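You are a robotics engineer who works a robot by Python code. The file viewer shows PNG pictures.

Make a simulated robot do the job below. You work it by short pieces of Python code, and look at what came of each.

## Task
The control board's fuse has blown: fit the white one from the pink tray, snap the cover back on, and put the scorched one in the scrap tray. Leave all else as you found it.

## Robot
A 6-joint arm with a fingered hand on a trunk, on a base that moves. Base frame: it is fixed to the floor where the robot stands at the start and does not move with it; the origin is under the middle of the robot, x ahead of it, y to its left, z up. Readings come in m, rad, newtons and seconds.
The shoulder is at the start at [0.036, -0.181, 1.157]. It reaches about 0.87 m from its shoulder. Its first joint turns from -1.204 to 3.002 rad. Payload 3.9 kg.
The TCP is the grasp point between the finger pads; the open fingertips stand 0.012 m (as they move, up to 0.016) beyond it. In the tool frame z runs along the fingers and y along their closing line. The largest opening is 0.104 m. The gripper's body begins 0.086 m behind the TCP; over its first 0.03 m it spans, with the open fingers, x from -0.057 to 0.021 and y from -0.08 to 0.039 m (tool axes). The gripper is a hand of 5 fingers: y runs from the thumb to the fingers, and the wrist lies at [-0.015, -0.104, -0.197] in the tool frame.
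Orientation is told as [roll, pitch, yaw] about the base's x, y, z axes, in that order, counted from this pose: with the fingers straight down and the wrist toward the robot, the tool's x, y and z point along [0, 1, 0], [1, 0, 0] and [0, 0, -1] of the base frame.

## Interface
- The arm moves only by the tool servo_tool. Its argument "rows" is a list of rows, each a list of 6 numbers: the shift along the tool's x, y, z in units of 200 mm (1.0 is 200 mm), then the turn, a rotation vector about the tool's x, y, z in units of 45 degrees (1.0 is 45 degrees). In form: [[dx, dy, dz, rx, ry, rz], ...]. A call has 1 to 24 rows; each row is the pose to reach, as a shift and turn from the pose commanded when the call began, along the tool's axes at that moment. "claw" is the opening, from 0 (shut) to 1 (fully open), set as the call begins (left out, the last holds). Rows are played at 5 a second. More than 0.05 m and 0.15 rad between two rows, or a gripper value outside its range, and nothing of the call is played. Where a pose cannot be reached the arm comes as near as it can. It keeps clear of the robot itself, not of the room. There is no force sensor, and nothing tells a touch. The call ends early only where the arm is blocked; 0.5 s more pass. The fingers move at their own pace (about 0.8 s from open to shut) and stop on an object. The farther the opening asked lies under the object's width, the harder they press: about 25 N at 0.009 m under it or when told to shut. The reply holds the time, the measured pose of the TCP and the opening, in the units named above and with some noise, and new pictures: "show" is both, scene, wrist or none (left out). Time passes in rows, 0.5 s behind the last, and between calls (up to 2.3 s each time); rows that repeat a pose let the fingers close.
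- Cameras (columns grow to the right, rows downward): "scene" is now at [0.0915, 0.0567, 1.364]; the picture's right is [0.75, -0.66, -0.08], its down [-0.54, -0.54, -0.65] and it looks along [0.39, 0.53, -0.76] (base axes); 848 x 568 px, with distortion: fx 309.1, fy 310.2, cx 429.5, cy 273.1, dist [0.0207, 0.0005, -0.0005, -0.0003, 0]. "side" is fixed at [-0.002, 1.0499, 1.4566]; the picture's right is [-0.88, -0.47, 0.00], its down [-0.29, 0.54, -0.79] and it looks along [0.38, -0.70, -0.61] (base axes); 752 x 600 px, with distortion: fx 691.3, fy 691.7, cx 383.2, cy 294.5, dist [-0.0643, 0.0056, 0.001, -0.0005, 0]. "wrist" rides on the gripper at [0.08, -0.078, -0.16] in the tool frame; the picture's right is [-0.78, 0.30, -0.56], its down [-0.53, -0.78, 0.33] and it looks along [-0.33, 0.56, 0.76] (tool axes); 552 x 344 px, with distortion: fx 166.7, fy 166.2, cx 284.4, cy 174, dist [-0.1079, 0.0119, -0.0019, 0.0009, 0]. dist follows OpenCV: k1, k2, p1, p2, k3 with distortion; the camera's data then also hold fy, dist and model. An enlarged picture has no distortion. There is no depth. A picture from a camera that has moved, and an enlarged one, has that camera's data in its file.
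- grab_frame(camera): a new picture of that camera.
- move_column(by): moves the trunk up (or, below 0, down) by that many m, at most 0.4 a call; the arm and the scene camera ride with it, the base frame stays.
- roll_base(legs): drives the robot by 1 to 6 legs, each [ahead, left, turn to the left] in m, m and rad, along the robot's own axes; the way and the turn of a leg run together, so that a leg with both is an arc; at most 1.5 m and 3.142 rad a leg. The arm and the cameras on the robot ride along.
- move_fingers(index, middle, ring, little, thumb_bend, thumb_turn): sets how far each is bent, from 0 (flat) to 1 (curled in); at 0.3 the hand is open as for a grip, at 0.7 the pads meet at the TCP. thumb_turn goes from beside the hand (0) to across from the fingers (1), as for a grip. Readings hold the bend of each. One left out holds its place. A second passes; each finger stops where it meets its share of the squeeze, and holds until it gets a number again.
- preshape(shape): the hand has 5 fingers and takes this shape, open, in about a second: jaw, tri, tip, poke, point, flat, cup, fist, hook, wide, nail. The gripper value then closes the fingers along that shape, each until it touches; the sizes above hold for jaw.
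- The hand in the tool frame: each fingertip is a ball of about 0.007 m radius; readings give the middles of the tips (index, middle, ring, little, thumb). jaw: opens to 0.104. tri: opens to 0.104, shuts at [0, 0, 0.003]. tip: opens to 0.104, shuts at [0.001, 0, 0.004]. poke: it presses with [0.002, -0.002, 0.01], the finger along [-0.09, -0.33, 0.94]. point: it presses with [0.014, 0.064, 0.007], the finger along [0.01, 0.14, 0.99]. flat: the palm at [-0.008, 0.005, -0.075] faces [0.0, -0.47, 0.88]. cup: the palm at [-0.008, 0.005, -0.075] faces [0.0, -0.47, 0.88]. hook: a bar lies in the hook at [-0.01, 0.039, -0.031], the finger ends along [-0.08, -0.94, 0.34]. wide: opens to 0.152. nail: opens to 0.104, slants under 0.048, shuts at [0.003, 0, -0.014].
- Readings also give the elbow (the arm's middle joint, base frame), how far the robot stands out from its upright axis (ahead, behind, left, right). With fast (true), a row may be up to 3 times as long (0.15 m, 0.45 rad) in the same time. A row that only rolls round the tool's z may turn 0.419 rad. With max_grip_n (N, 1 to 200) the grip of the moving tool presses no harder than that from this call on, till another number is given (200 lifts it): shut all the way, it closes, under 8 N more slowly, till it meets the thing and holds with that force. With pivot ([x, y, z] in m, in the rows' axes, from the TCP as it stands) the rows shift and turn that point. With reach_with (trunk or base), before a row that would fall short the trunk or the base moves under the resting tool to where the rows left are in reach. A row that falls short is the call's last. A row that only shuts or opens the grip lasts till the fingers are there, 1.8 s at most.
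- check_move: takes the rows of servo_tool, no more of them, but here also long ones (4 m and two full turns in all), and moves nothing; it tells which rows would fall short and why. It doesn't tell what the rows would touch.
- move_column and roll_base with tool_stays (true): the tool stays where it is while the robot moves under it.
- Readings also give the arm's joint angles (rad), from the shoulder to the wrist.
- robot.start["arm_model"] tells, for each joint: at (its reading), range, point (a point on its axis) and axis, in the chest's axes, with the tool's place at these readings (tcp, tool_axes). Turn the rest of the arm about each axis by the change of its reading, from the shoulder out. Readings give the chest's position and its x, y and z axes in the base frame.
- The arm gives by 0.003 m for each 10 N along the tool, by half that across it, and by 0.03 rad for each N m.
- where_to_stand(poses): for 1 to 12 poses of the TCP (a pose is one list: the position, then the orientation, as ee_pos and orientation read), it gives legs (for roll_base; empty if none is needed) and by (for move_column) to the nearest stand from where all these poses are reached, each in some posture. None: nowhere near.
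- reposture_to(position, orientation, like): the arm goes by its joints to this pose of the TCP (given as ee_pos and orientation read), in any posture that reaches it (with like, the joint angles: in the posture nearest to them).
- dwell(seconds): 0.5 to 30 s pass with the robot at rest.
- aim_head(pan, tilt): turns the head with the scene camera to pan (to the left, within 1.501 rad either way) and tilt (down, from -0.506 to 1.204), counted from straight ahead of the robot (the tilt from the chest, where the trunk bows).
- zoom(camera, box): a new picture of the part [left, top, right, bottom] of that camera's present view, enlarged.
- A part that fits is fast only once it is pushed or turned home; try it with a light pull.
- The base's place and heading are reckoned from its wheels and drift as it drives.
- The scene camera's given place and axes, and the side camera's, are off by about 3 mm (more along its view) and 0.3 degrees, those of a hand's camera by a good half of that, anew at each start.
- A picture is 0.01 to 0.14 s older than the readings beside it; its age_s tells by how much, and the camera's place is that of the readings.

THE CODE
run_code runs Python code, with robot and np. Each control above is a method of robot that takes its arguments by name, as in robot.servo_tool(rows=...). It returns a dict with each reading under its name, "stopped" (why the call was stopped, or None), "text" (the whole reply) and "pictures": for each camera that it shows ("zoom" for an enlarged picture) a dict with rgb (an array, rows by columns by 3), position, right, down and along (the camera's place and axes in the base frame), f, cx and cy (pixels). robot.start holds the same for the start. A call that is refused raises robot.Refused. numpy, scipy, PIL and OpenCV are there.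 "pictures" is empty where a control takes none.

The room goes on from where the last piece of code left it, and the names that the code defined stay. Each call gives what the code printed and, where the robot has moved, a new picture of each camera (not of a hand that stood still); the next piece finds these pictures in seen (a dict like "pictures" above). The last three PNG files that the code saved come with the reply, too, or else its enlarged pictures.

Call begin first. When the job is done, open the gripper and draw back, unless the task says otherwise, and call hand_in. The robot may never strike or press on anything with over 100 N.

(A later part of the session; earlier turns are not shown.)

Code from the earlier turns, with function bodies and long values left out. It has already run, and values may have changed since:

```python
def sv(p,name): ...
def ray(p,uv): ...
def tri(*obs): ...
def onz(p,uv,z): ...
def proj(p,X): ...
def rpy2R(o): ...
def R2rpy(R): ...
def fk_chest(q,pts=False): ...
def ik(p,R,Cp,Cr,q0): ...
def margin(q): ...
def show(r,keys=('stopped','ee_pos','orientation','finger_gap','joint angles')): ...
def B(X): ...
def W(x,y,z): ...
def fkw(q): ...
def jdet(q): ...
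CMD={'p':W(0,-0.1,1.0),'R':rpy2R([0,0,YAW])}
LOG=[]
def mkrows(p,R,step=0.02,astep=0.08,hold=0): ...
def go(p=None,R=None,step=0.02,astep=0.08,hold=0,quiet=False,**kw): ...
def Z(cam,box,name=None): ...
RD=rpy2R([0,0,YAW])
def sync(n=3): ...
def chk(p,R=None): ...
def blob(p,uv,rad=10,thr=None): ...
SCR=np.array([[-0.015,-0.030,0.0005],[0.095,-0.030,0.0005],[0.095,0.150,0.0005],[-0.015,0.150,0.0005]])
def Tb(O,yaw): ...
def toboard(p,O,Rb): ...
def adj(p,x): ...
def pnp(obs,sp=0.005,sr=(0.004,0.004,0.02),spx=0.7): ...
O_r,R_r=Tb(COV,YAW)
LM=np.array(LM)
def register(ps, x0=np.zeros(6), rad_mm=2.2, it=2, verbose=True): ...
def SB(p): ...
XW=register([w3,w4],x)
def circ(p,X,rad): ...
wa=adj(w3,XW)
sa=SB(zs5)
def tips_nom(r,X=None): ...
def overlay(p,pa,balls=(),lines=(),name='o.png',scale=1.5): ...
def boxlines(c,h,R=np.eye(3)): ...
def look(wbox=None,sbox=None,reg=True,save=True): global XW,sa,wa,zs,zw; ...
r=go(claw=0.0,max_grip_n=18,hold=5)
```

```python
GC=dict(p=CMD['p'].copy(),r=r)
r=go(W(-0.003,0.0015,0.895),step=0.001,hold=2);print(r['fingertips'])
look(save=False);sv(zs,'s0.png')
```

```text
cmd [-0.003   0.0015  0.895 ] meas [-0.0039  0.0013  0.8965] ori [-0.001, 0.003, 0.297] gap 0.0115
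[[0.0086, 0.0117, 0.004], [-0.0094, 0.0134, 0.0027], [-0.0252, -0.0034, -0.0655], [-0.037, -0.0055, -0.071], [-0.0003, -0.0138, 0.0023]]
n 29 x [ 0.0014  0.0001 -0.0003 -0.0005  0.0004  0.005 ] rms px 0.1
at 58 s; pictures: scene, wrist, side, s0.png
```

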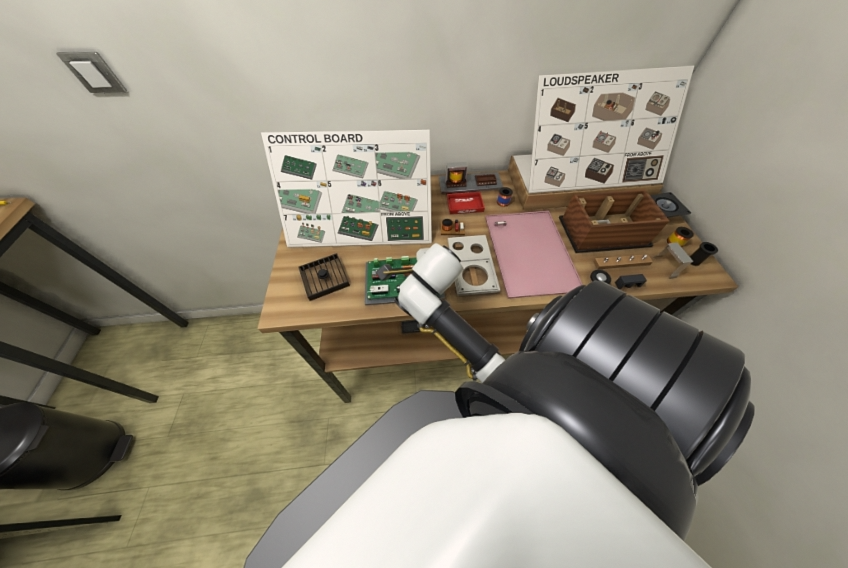

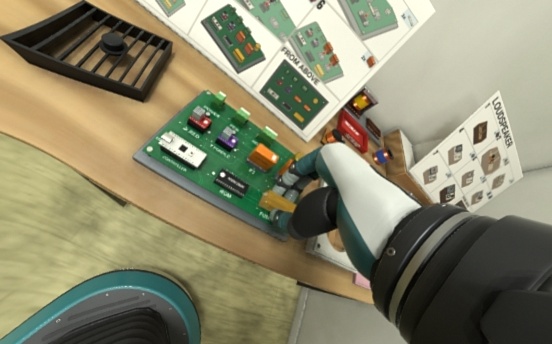

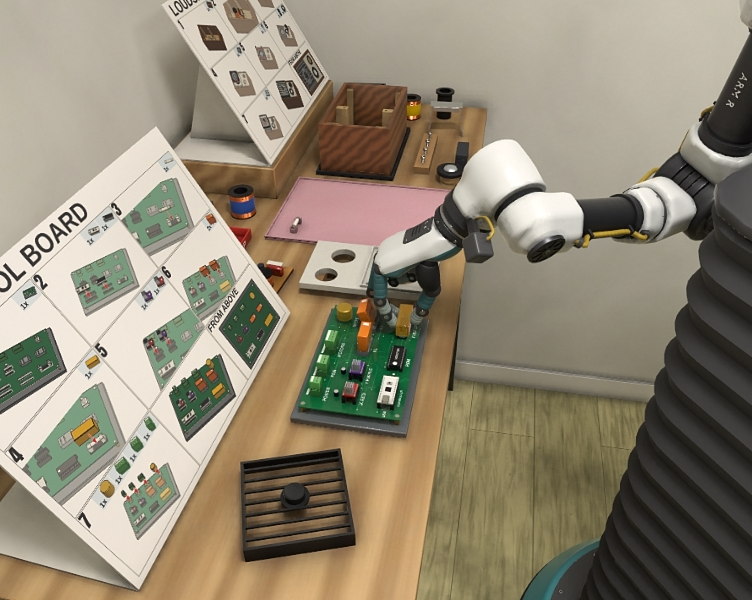

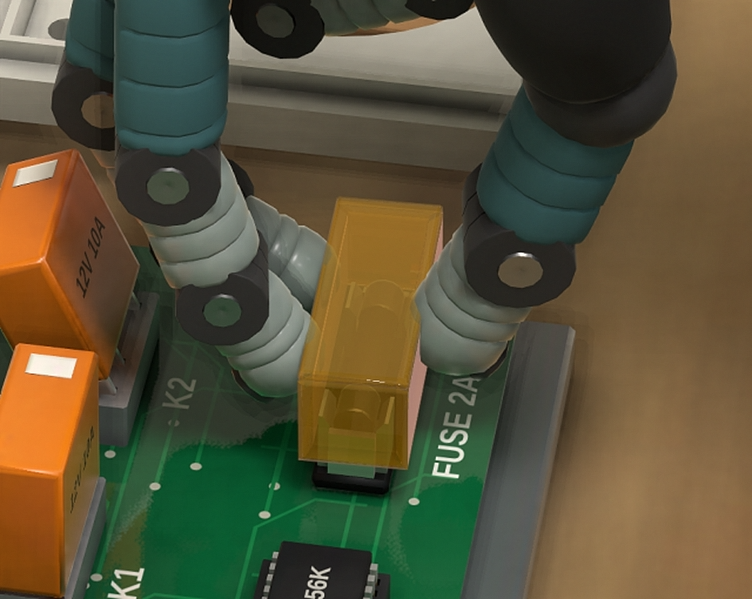

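```python
r=go(W(-0.003,0.0015,0.91),step=0.003,hold=0)
r=go(W(-0.005,0.0015,0.94),step=0.008,hold=1);print(r['fingertips'])
look(sbox=[360,255,450,345],save=False);sv(zs,'s0.png');sv(zw,'w0.png')
PARKXY=(0.10,-0.27)
print(chk(W(*PARKXY,0.94)))
r=go(W(*PARKXY,0.94),step=0.02,hold=1);print(r['fingertips'])
r=go(W(*PARKXY,0.885),step=0.01,hold=2);print(r['fingertips'],r['joint angles'])
zp1=Z('side',[325,160,415,232],'s.png')
```

```text
cmd [-0.003   0.0015  0.91  ] meas [-0.0042  0.0017  0.9104] ori [-0.001, 0.003, 0.297] gap 0.0115
cmd [-0.005   0.0015  0.94  ] meas [-0.0048  0.      0.9405] ori [-0.001, 0.0, 0.295] gap 0.0115
[[0.0086, 0.0117, 0.004], [-0.0078, 0.0129, 0.003], [-0.0252, -0.0034, -0.0655], [-0.037, -0.0055, -0.071], [-0.0003, -0.0138, 0.0023]]
n 35 x [-0.0002  0.0003 -0.      0.0004 -0.0007  0.0042] rms px 0.13
would fall short: row 4, 5, 6, 7, 8 (row 4: the arm can't take that pose from this posture; short by 0.034 m and 0.0 rad; no clear posture reaches the last pose from here; it does with the base -0.071 m ahead and 0.071 to the left; it does with the tool turned by [-0.157, 0.506, 0.0] rad about the base axes; with reach_with the robot looks for a place from which the rows are in reach)
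cmd [ 0.1  -0.27  0.94] meas [ 0.034  -0.1025  0.9398] ori [0.0, 0.003, 0.297] gap 0.0115
[[0.0086, 0.0117, 0.004], [-0.0078, 0.0129, 0.003], [-0.0252, -0.0034, -0.0655], [-0.037, -0.0055, -0.071], [-0.0003, -0.0138, 0.0023]]
cmd [ 0.1   -0.27   0.885] meas [ 0.0342 -0.1017  0.8878] ori [-0.001, -0.001, 0.297] gap 0.0116
[[0.0081, 0.0121, 0.0036], [-0.0088, 0.0118, 0.0024], [-0.0252, -0.0034, -0.0655], [-0.037, -0.0055, -0.071], [-0.0008, -0.0138, 0.0035]] [-0.436, 0.768, 0.0, 1.984, 0.108, -1.101, 1.115]
at 64 s; pictures: scene, wrist, side, s0.png, w0.png, s.png
```

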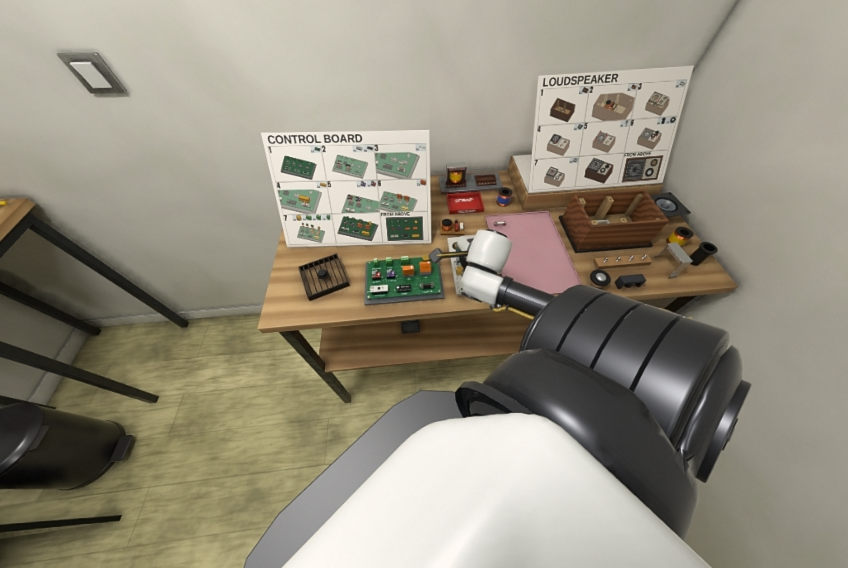

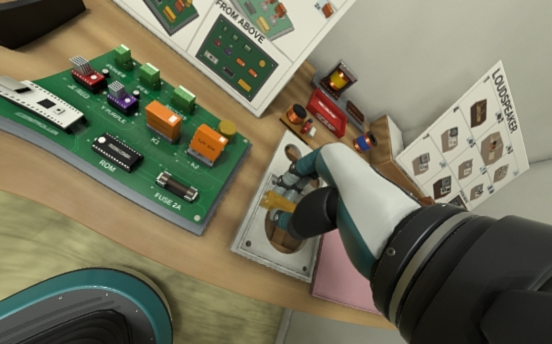

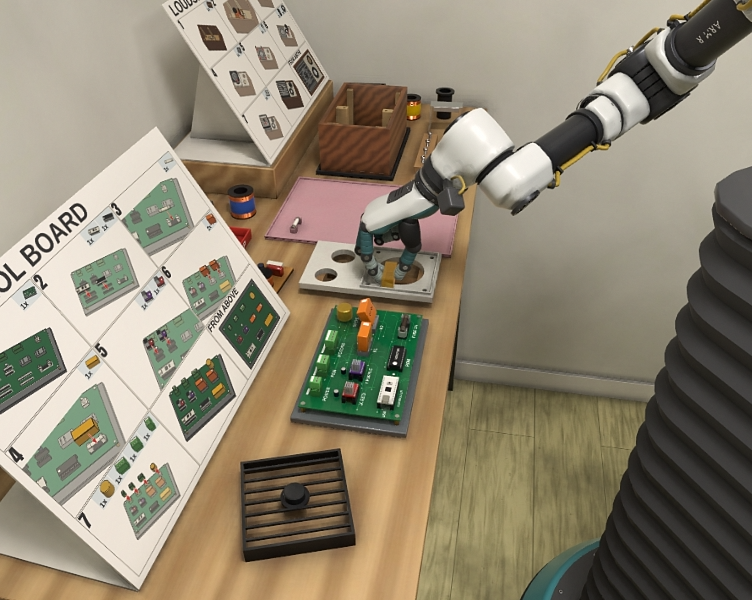

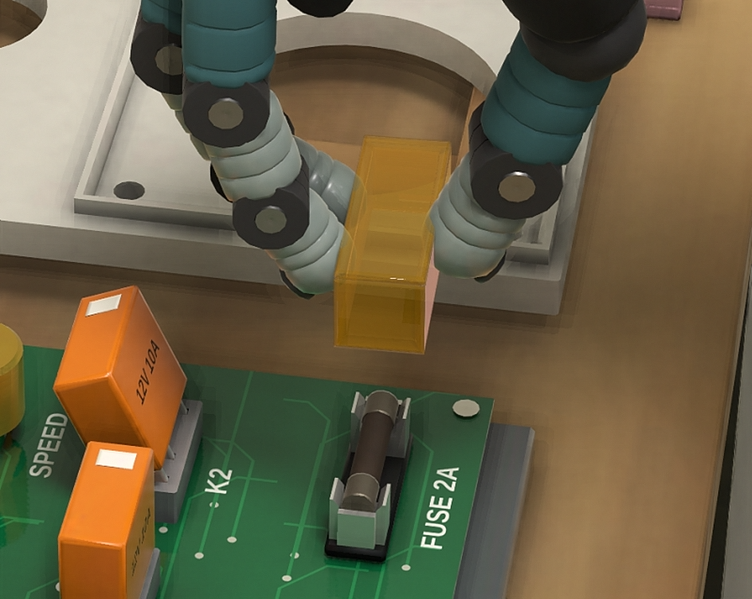

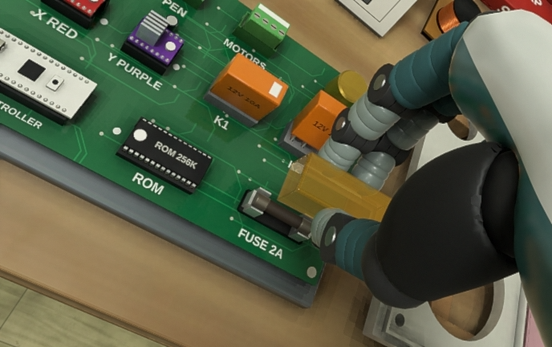

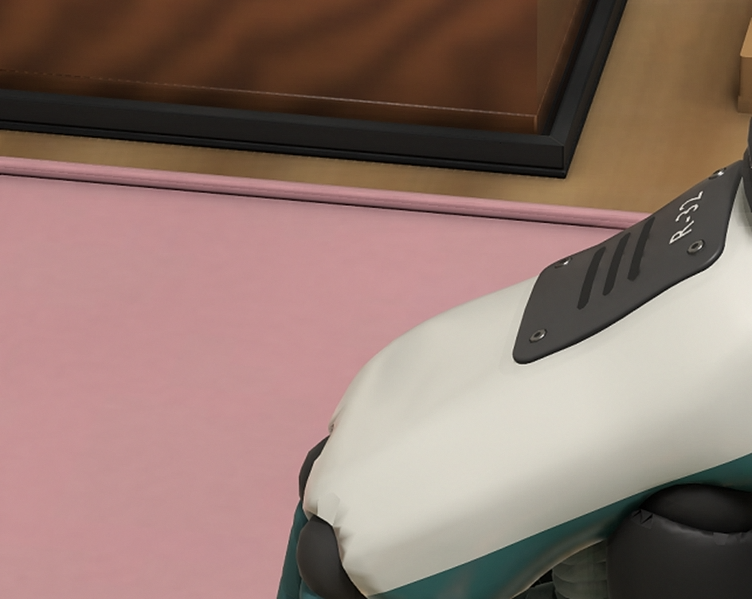

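```python
print(LOG[-2]['text'][:900])
r=sync(2)
def go(p=None,R=None,step=0.02,astep=0.08,hold=0,quiet=False,tol=0.006,**kw):
    p=CMD['p'].copy() if p is None else np.array(p,float);R=CMD['R'] if R is None else R
    rows=mkrows(p,R,step,astep,hold);assert len(rows)<=24,len(rows)
    t=robot.check_move(rows=rows)['text']
    if not t.startswith('every row is in reach'): raise RuntimeError('not played: '+t)
    r=robot.servo_tool(rows=rows,**kw)
    CMD['p']=p;CMD['R']=R;LOG.append(r)
    if not quiet: print('cmd',B(p),'meas',B(r['ee_pos']),'ori',r['orientation'],'gap',r['finger_gap'])
    if r['stopped'] or 'out of reach' in r['text'] or np.linalg.norm(np.array(r['ee_pos'])-p)>tol:
        print(r['text']);raise RuntimeError('move did not arrive: %s'%r['stopped'])
    return r
b=B(CMD['p']);r=go(W(b[0],b[1],0.94),RD,step=0.01,hold=1)
Cp=np.array(r['chest position']);Cr=np.array(r['chest axes']).T
qc=np.array(r['joint angles']);print(qc,jdet(qc))
for z in (0.94,0.90,0.865):
  print('z',z)
  for u in (0.3,0.25,0.2,0.15,0.1,0.05,0.0):
    q=np.array([-0.07,0.25,0,1.9,-0.2,-1.3,0.7]);row=[]
    for v in (0.0,-0.05,-0.1,-0.15,-0.2,-0.25,-0.3):
        q,e=ik(W(u,v,z),RD,Cp,Cr,q);row.append('%6.2f'%jdet(q) if e<5e-4 else '   -- ')
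    print('  u',u,' '.join(row))
```

```text
time_s: 62.5
ee_pos: [0.3644, 0.3443, 0.9398]
orientation: [0.0, 0.003, 0.297]
finger_gap: 0.0115
shape: tri
bend: [0.66, 0.66, 1.0, 1.0, 0.65, 1.0]
fingertips: [[0.0086, 0.0117, 0.004], [-0.0078, 0.0129, 0.003], [-0.0252, -0.0034, -0.0655], [-0.037, -0.0055, -0.071], [-0.0003, -0.0138, 0.0023]]
joint angles: [-0.744, 1.337, 0.0, 2.136, 0.202, -1.014, 1.682]
elbow: [0.1991, 0.0224, 1.2647]
out of reach, approached as far as the arm can: row 6 (row 6: the arm can't take that pose from this posture; short by 0.006 m and 0.0 rad)
joints allow a turn about the tool's z of: [0.0, 0.0]
trunk travel left (down, up): [-0.444, 0.013]
robot x, y, heading: [-0.1965, 0.3305, 0.951]
stands out: [0.38, 0.304, 0.284, 0.583]
chest position: [-0.2087, 0.3038, 1.3399]
chest axes: [[0.5815, 0.8136, -0.0011], [-0.8136, 0.5815, 0.004], [0.0039, -0.0014, 1.0]]
head pan, tilt: [-0.749, 0.949]
cmd [ 0.0343 -0.1016  0.94  ] meas [ 0.0339 -0.1031  0.9367] ori [0.001, 0.0, 0.296] gap 0.0114
[-0.59   1.103  0.     2.129  0.211 -1.11   1.419] -0.26733659329259035
z 0.94
  u 0.3  -1.45  -1.55  -1.47  -1.27  -0.94  -0.18    -- 
  u 0.25  -2.43  -2.25  -2.00  -1.73  -1.44  -1.17  -0.91
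  u 0.2  -2.48  -2.16  -1.81  -1.43  -1.04  -0.68  -0.41
  u 0.15  -2.22  -1.82  -1.38  -0.87  -0.12    --     -- 
  u 0.1  -1.86  -1.42  -0.90    --     --     --     -- 
  u 0.05  -1.53  -1.07  -0.45    --     --     --     -- 
  u 0.0  -1.25  -0.82    --     --     --     --     -- 
z 0.9
  u 0.3  -0.40  -0.82  -0.84  -0.60    --     --     -- 
  u 0.25  -2.20  -2.10  -1.92  -1.68  -1.42  -1.14  -0.81
  u 0.2  -2.49  -2.24  -1.94  -1.62  -1.29  -1.00  -0.77
  u 0.15  -2.36  -2.02  -1.65  -1.24  -0.82  -0.43  -0.14
  u 0.1  -2.08  -1.70  -1.27  -0.78   0.00    --     -- 
  u 0.05  -1.77  -1.38  -0.92  -0.25    --     --     -- 
  u 0.0  -1.50  -1.13  -0.67    --     --     --     -- 
z 0.865
  u 0.3    --     --     --     --     --     --     -- 
  u 0.25  -1.83  -1.82  -1.70  -1.50  -1.25  -0.93  -0.33
  u 0.2  -2.40  -2.21  -1.97  -1.69  -1.41  -1.15  -0.91
  u 0.15  -2.42  -2.14  -1.82  -1.48  -1.14  -0.83  -0.59
  u 0.1  -2.23  -1.90  -1.54  -1.14  -0.74  -0.36  -0.11
  u 0.05  -1.97  -1.63  -1.24  -0.81  -0.30    --     -- 
  u 0.0  -1.71  -1.38  -1.01  -0.55    --     --     --
at 67 s; pictures: scene, wrist, side
```

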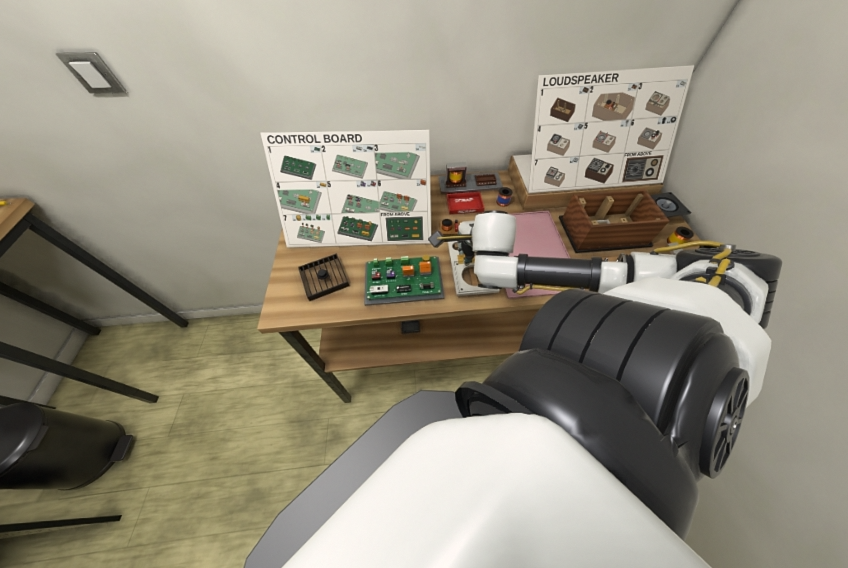

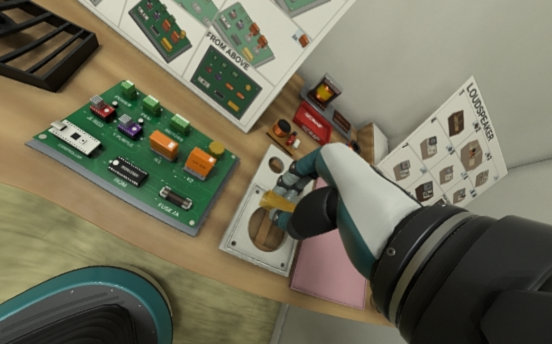

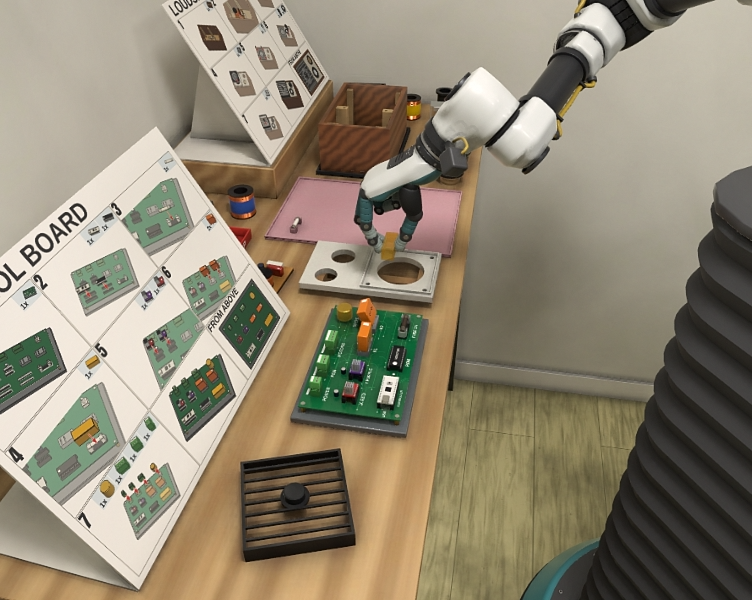

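```python
PARKXY=(0.195,-0.305)
r=go(W(0.12,-0.08,0.935),step=0.015)
r=go(W(0.20,-0.18,0.93),step=0.015)
r=go(W(*PARKXY,0.905),step=0.015)
r=go(W(*PARKXY,0.88),step=0.008,hold=2);print(r['fingertips'],r['joint angles'])
zp1=Z('side',[270,165,360,237],'s.png');zp2=Z('wrist',[200,140,320,250],'w.png')
```

```text
cmd [ 0.12  -0.08   0.935] meas [ 0.1202 -0.0813  0.9322] ori [0.002, 0.004, 0.295] gap 0.0111
cmd [ 0.2  -0.18  0.93] meas [ 0.2006 -0.1815  0.9267] ori [0.003, 0.006, 0.296] gap 0.0111
cmd [ 0.195 -0.305  0.905] meas [ 0.1961 -0.3057  0.8999] ori [0.004, 0.006, 0.294] gap 0.0111
cmd [ 0.195 -0.305  0.88 ] meas [ 0.1943 -0.3059  0.8764] ori [0.0, 0.004, 0.297] gap 0.0111
[[0.0074, 0.0109, 0.0031], [-0.0088, 0.0124, 0.0037], [-0.0252, -0.0034, -0.0655], [-0.037, -0.0055, -0.071], [-0.0009, -0.0141, 0.0028]] [-0.161, 1.051, 0.0, 1.171, 0.848, -0.623, 0.475]
at 76 s; pictures: scene, wrist, side, s.png, w.png
```

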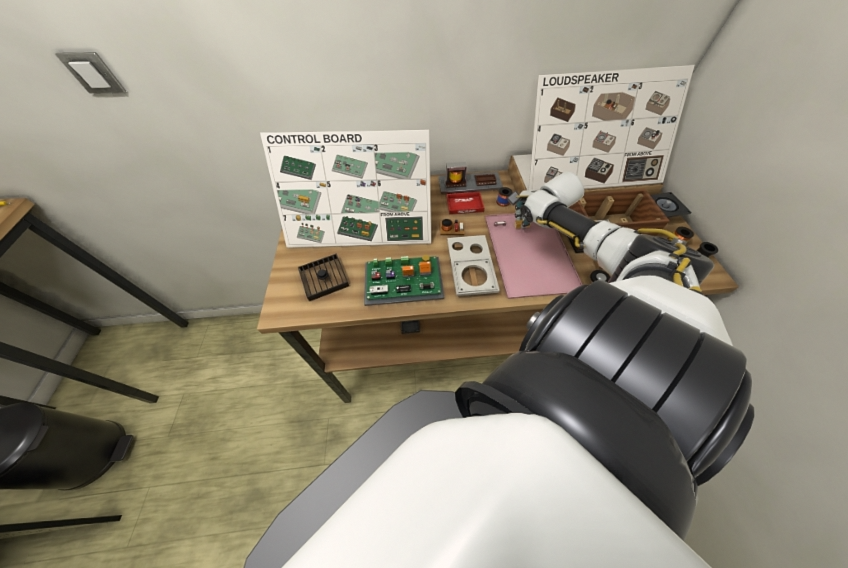

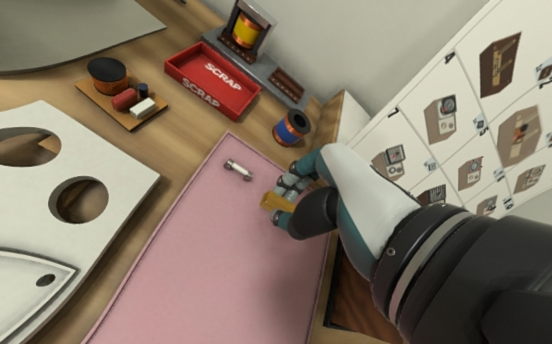

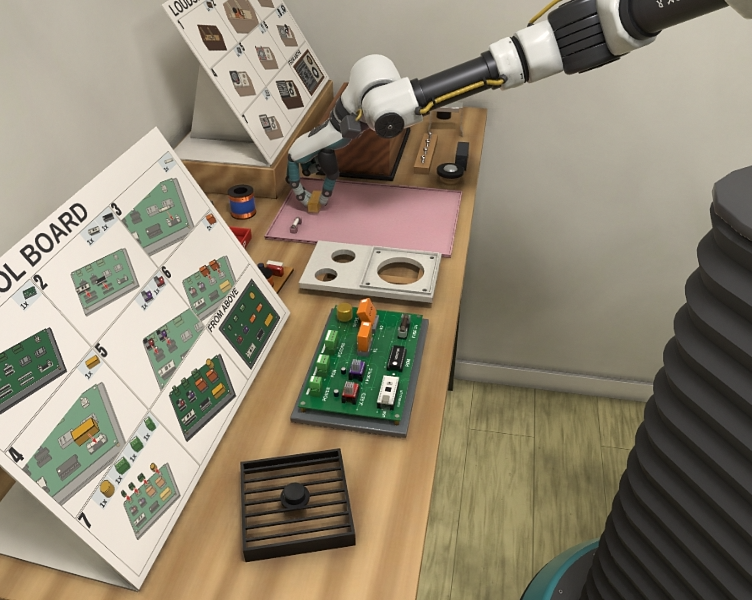

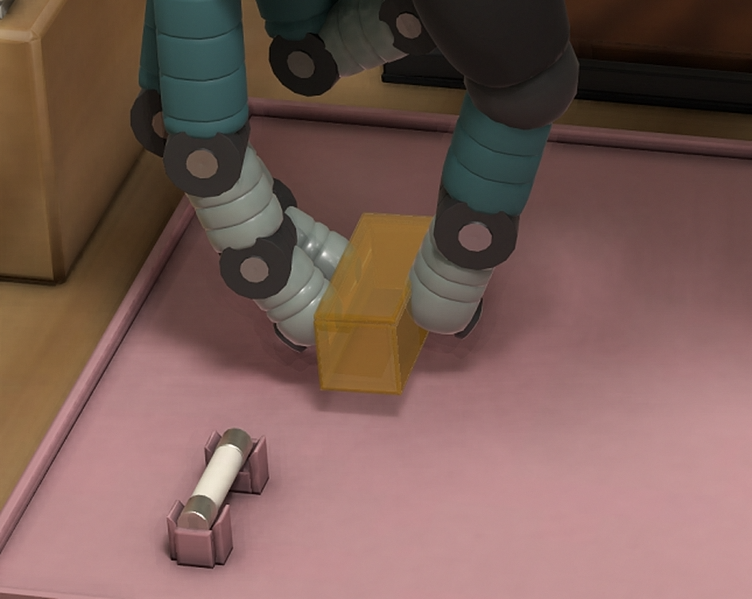

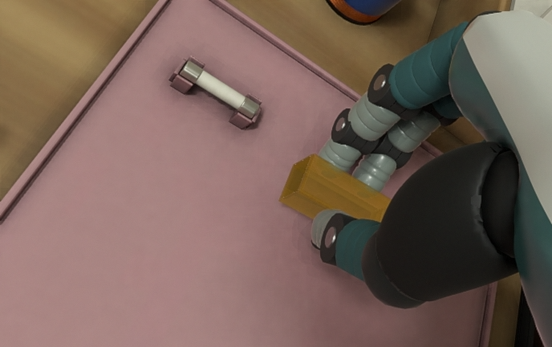

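```python
CMD['p'][2]-=0.003
r=go(W(*PARKXY,0.870),step=0.0015,hold=2);print(r['fingertips'])
zp1=Z('side',[285,178,345,226],'s0.png')
```

```text
cmd [ 0.195 -0.305  0.87 ] meas [ 0.1947 -0.3054  0.8701] ori [0.0, 0.003, 0.297] gap 0.0111
[[0.0086, 0.0122, 0.0037], [-0.0088, 0.0124, 0.0037], [-0.0252, -0.0034, -0.0655], [-0.037, -0.0055, -0.071], [-0.0009, -0.0141, 0.0028]]
at 77 s; pictures: scene, wrist, side, s0.png
```

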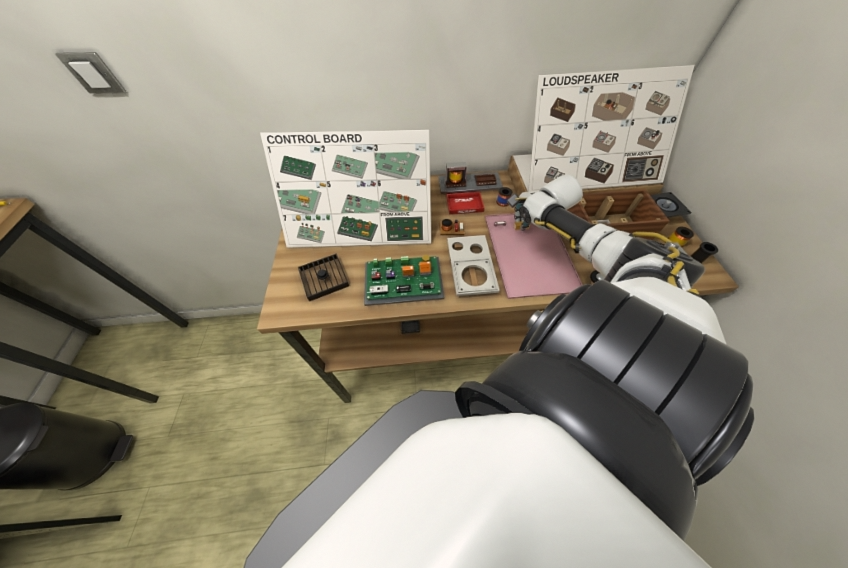

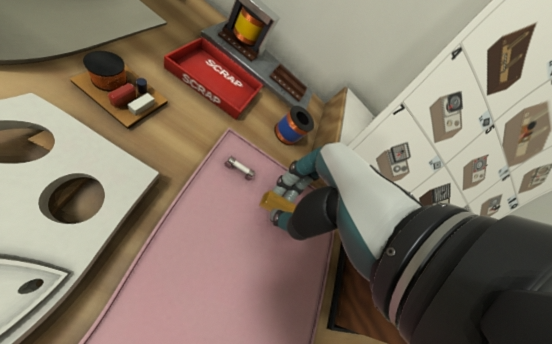

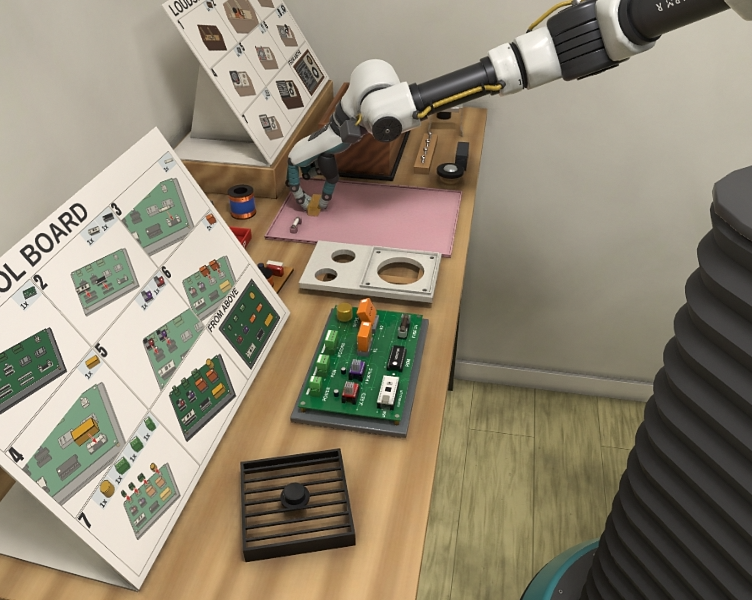

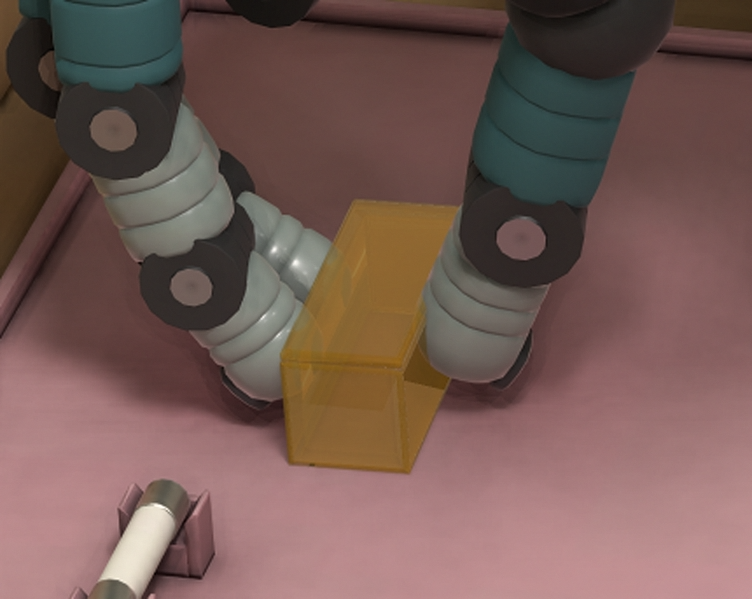

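```python
r=go(claw=0.25,hold=4);print(r['fingertips'])
r=go(W(*PARKXY,0.905),step=0.006,hold=1)
zp1=Z('side',[280,175,350,240],'s0.png');zp2=Z('wrist',[200,140,320,250])
zk1=Z('side',[345,288,400,338],'z1.png');zk3=Z('scene',[400,252,446,298],'z2.png')
```

```text
cmd [ 0.195 -0.305  0.87 ] meas [ 0.1948 -0.3055  0.87  ] ori [0.0, 0.004, 0.297] gap 0.0266
[[0.0092, 0.0201, 0.0044], [-0.0093, 0.0197, 0.0042], [-0.0248, -0.0069, -0.055], [-0.0355, -0.0078, -0.062], [-0.0003, -0.0208, 0.0032]]
cmd [ 0.195 -0.305  0.905] meas [ 0.1953 -0.3044  0.9033] ori [0.0, 0.004, 0.297] gap 0.0266
at 81 s; pictures: scene, wrist, side, s0.png, z1.png, z2.png
```

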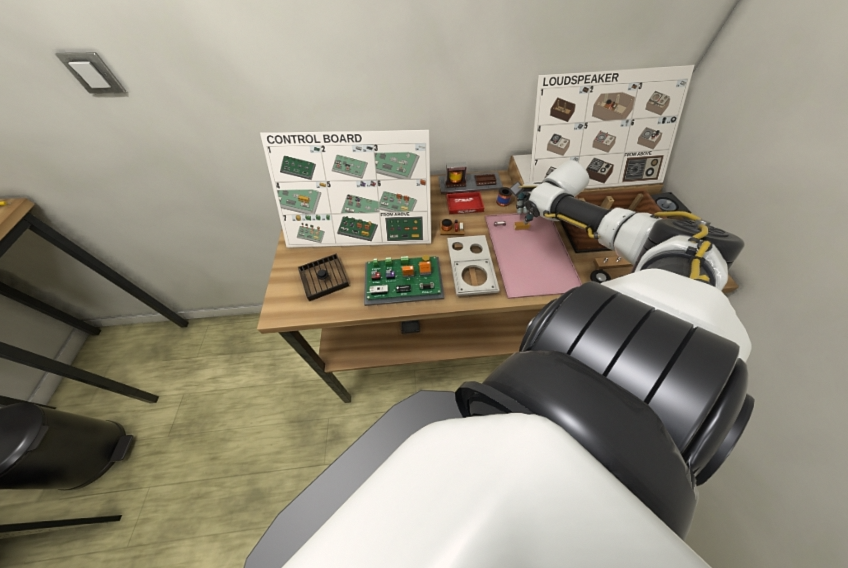

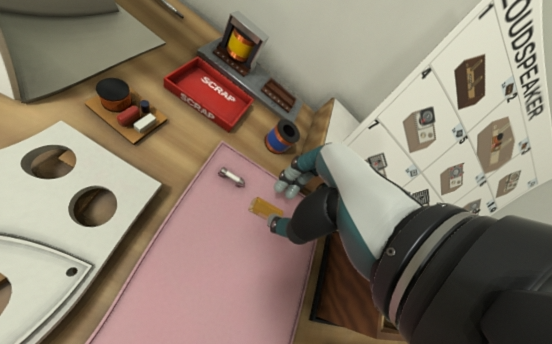

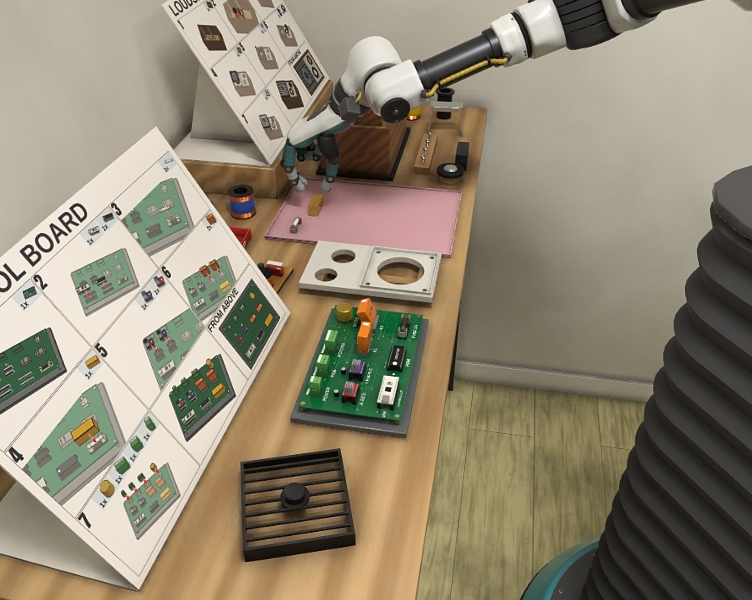

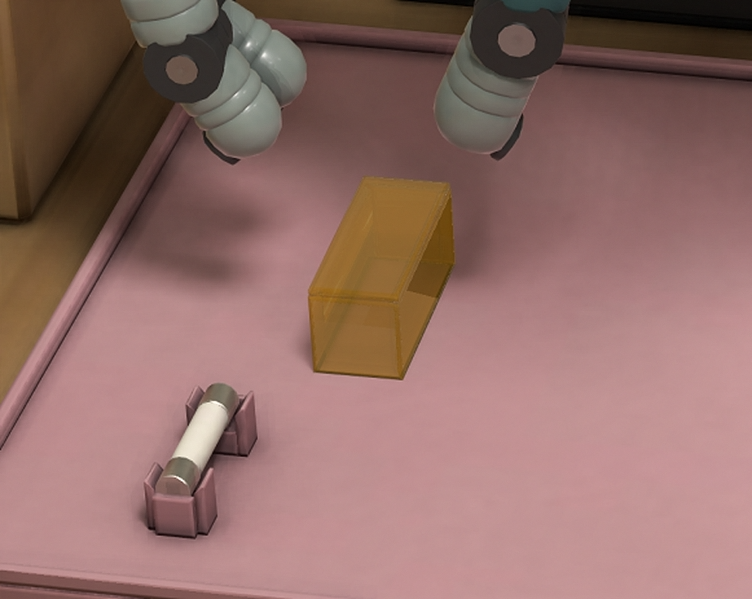

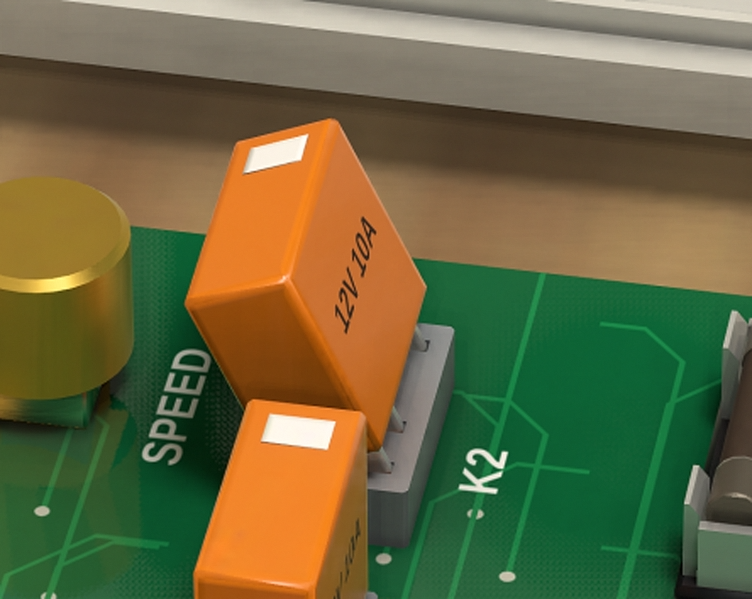

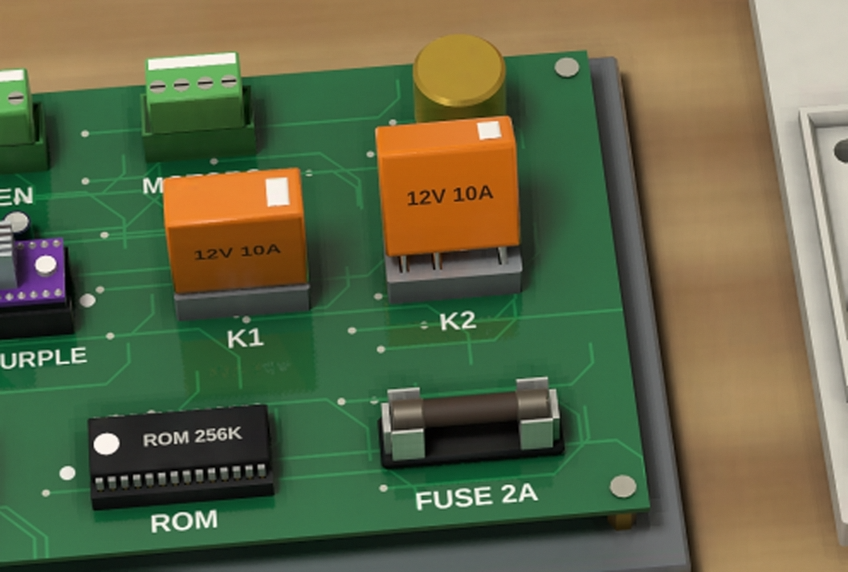

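```python
k3=toboard(zk3,O_r,R_r)
x,res_=pnp([(k3,SCR[0],(623,486)),(k3,SCR[1],(566,67)),(k3,LM[-2],(67,473))]);
XC=register([k3],x);ca=adj(k3,XC);ka=SB(zk1)
K={}
for n,a_,b_ in (('tf-',(333,119),(516,142)),('tb-',(237,141),(511,116)),('tb+',(187,301),(376,127)),('tf+',(290,277),(378,154)),('bf-',(427,289),(520,245)),('bf+',(376,453),(385,257)),('sock f-',(454,327),(522,270)),('sock f+',(409,491),(387,281)),('foot',(406,547),(389,303)),('K1 tf-',(363,411),(305,210)),('K1 tb-',(250,400),(301,169))):
    K[n],e=tri((ka,a_),(ca,b_));print(n,K[n],e)
d=(K['tf-']+K['tf+']-K['bf-']-K['bf+'])/2;print('tilt',np.degrees(np.arctan2(d[0],d[2])),np.linalg.norm(d))
print('knob top',*tri((ka,(50,228)),(ca,(459,66))))
zf1=Z('side',[385,305,425,345],'z1.png');zf2=Z('scene',[418,278,438,294],'z2.png')
```

```text
n 15 x [ 0.005   0.0016  0.0013  0.001  -0.0002  0.001 ] rms px 0.36
tf- [ 0.0489 -0.0142  0.0351] [0.0003 0.0003]
tb- [ 0.0595 -0.0142  0.0304] [0.0001 0.0001]
tb+ [0.059  0.0142 0.0309] [0.0001 0.0001]
tf+ [0.0479 0.0146 0.0361] [0.0002 0.0002]
bf- [ 0.0386 -0.014   0.0129] [0.0001 0.0001]
bf+ [0.0387 0.0144 0.0128] [0.0001 0.0001]
sock f- [ 0.0356 -0.0141  0.0079] [0.0002 0.0002]
sock f+ [0.0353 0.0145 0.0083] [0.0002 0.0002]
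foot [ 0.0356  0.0142 -0.    ] [0. 0.]
K1 tf- [0.0372 0.0306 0.0327] [0.0005 0.0005]
K1 tb- [0.0488 0.0306 0.0321] [0.0001 0.0001]
tilt 23.24390057252651 0.02470607142890838
knob top [ 0.0787 -0.0047  0.0235] [0.0006 0.0006]
at 81 s; pictures: z1.png, z2.png
```

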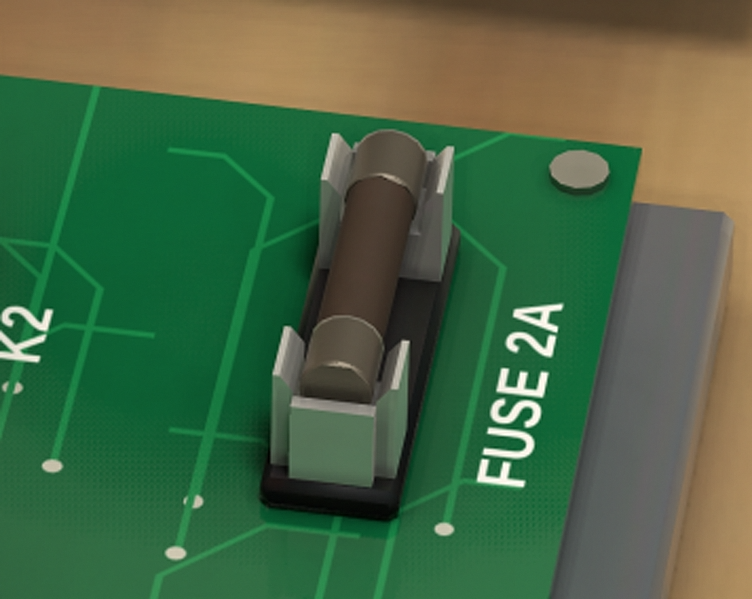

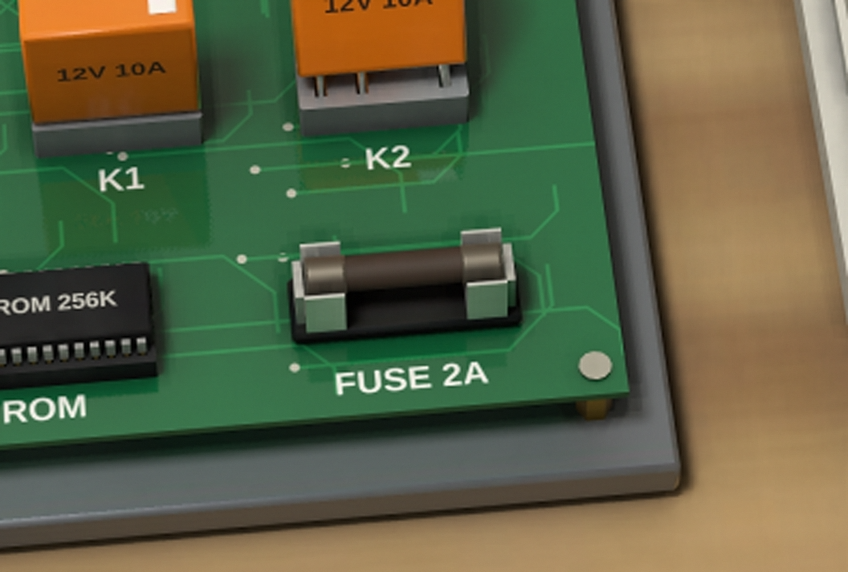

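```python
print('fuse cap tops',tri((SB(zf1),(345,343)),(adj(toboard(zf2,O_r,R_r),XC),(324,268)))[0],tri((SB(zf1),(388,157)),(adj(toboard(zf2,O_r,R_r),XC),(484,256)))[0])
fa=SB(zf1);fc=adj(toboard(zf2,O_r,R_r),XC)
for n,a_,b_ in (('clip+ back top inner',(289,327),(339,243)),('clip+ front top inner',(406,341),(345,292)),('clip- front top inner',(444,190),(466,283)),('clip- back top outer',(335,134),(501,229)),('base corner',(397,506),(293,333)),('endstop+ top front',(375,405),(296,292))):
    print(n,*tri((fa,a_),(fc,b_)))
r=go(W(0.20,-0.18,0.935),step=0.02)
r=go(W(0.12,-0.07,0.945),step=0.02)
r=go(W(0.06,0.0,0.95),step=0.02,hold=1)
r=robot.preshape(shape='poke');print(r['fingertips'],r['bend'])
r=go(W(0.066,0.0,0.935),step=0.008,hold=2);print(r['fingertips'])
look(sbox=[325,245,435,335])
```

```text
fuse cap tops [-0.0005  0.0129  0.0139] [-0.0003 -0.0133  0.0132]
clip+ back top inner [0.0048 0.0101 0.0126] [0. 0.]
clip+ front top inner [-0.0051  0.01    0.0127] [0.0003 0.0003]
clip- front top inner [-0.0056 -0.0097  0.0133] [0.0002 0.0002]
clip- back top outer [ 0.005  -0.0166  0.0125] [0.0001 0.0001]
base corner [-0.0057  0.0189  0.0021] [0.0006 0.0006]
endstop+ top front [-0.0037  0.0179  0.0119] [0.0002 0.0002]
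cmd [ 0.2   -0.18   0.935] meas [ 0.1993 -0.1803  0.9347] ori [-0.001, 0.005, 0.296] gap 0.0266
cmd [ 0.12  -0.07   0.945] meas [ 0.1213 -0.0712  0.9451] ori [0.002, 0.006, 0.297] gap 0.0266
cmd [0.06 0.   0.95] meas [0.0598 0.0002 0.95  ] ori [0.0, 0.003, 0.296] gap 0.0266
[[0.0023, 0.0003, 0.0031], [-0.0085, -0.0032, -0.0421], [-0.0247, -0.0069, -0.049], [-0.0381, -0.0078, -0.0565], [0.0141, 0.002, -0.0355]] [0.71, 0.9, 0.91, 0.93, 1.0, 0.9]
cmd [ 0.066 -0.     0.935] meas [ 0.0668 -0.0014  0.935 ] ori [0.002, 0.005, 0.296] gap 0.0
[[0.0023, 0.0003, 0.0031], [-0.0089, -0.0042, -0.0468], [-0.0245, -0.0079, -0.055], [-0.0375, -0.0093, -0.0614], [0.006, -0.0024, -0.0407]]
n 25 x [ 0.0017  0.0012 -0.0005  0.0002  0.0001  0.0058] rms px 0.17
at 89 s; pictures: scene, wrist, side, w.png, s.png
```

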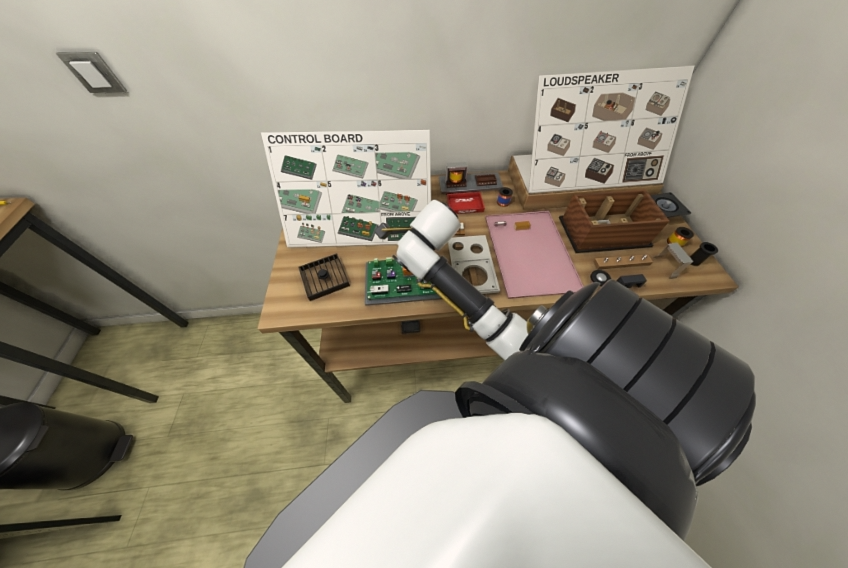

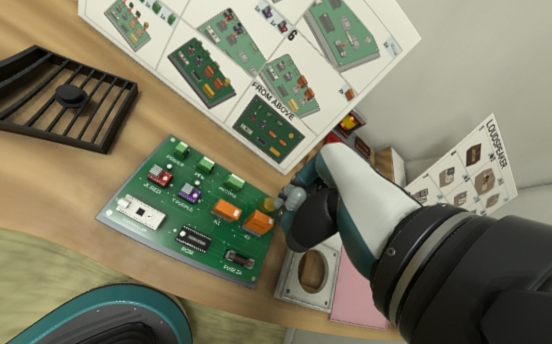

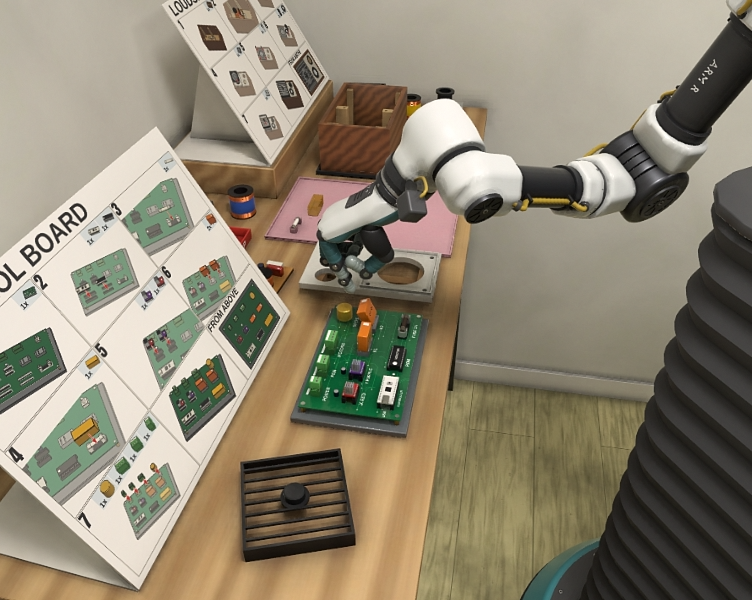

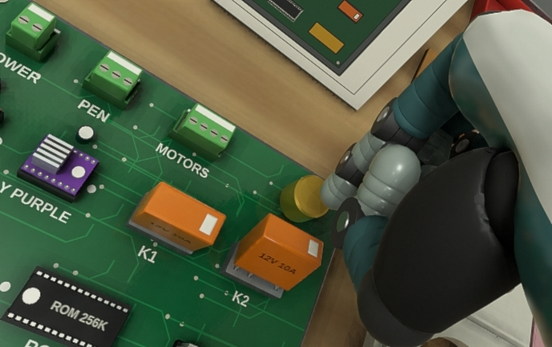

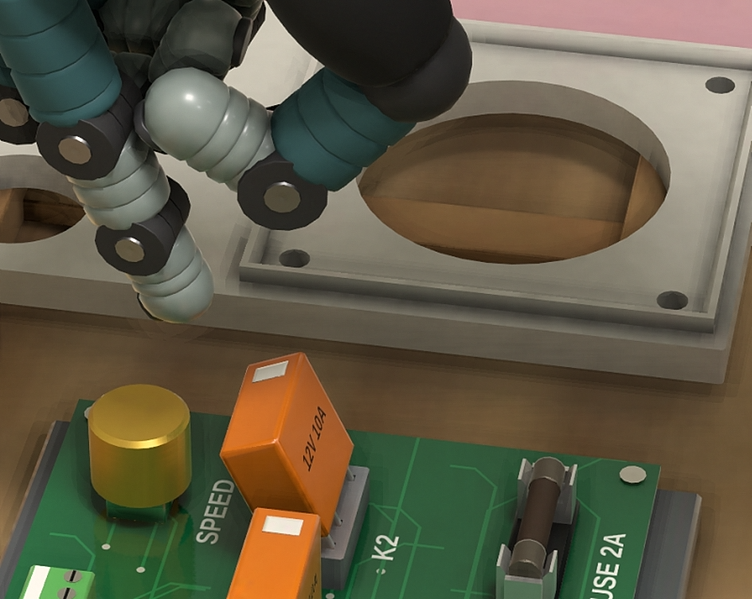

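```python
T,e=tri((wa,(337,193)),(sa,(179,290)));print('tip',T,e,tips_nom(r,XW)[0])
print('thumb pin',*tri((wa,(343,221)),(sa,(281,197))))
OFF=T-B(CMD['p']);print(OFF)
def tipto(u,v,z,**k):
    t=np.array([u,v,z])-OFF;return go(W(*t),**k)
r=tipto(0.067,0.0,0.047,step=0.006)
r=tipto(0.067,0.0,0.038,step=0.003,hold=2);print(r['fingertips'][0])
KB=[335,270,415,334]
look(sbox=KB)
```

```text
tip [0.0693 0.0013 0.0589] [0.0002 0.0002] [0.0688 0.0025 0.0614]
thumb pin [0.0472 0.0106 0.0901] [0.0001 0.0001]
[ 0.0033  0.0013 -0.8761]
cmd [ 0.0637 -0.0013  0.9231] meas [ 0.064  -0.002   0.9225] ori [0.002, 0.005, 0.296] gap 0.0
cmd [ 0.0637 -0.0013  0.9141] meas [ 0.0642 -0.0036  0.9153] ori [0.002, 0.005, 0.296] gap 0.0
[0.0023, 0.0003, 0.0031]
n 29 x [ 0.0001 -0.0001  0.0011 -0.001  -0.0004  0.0056] rms px 0.15
at 92 s; pictures: scene, wrist, side, w.png, s.png
```

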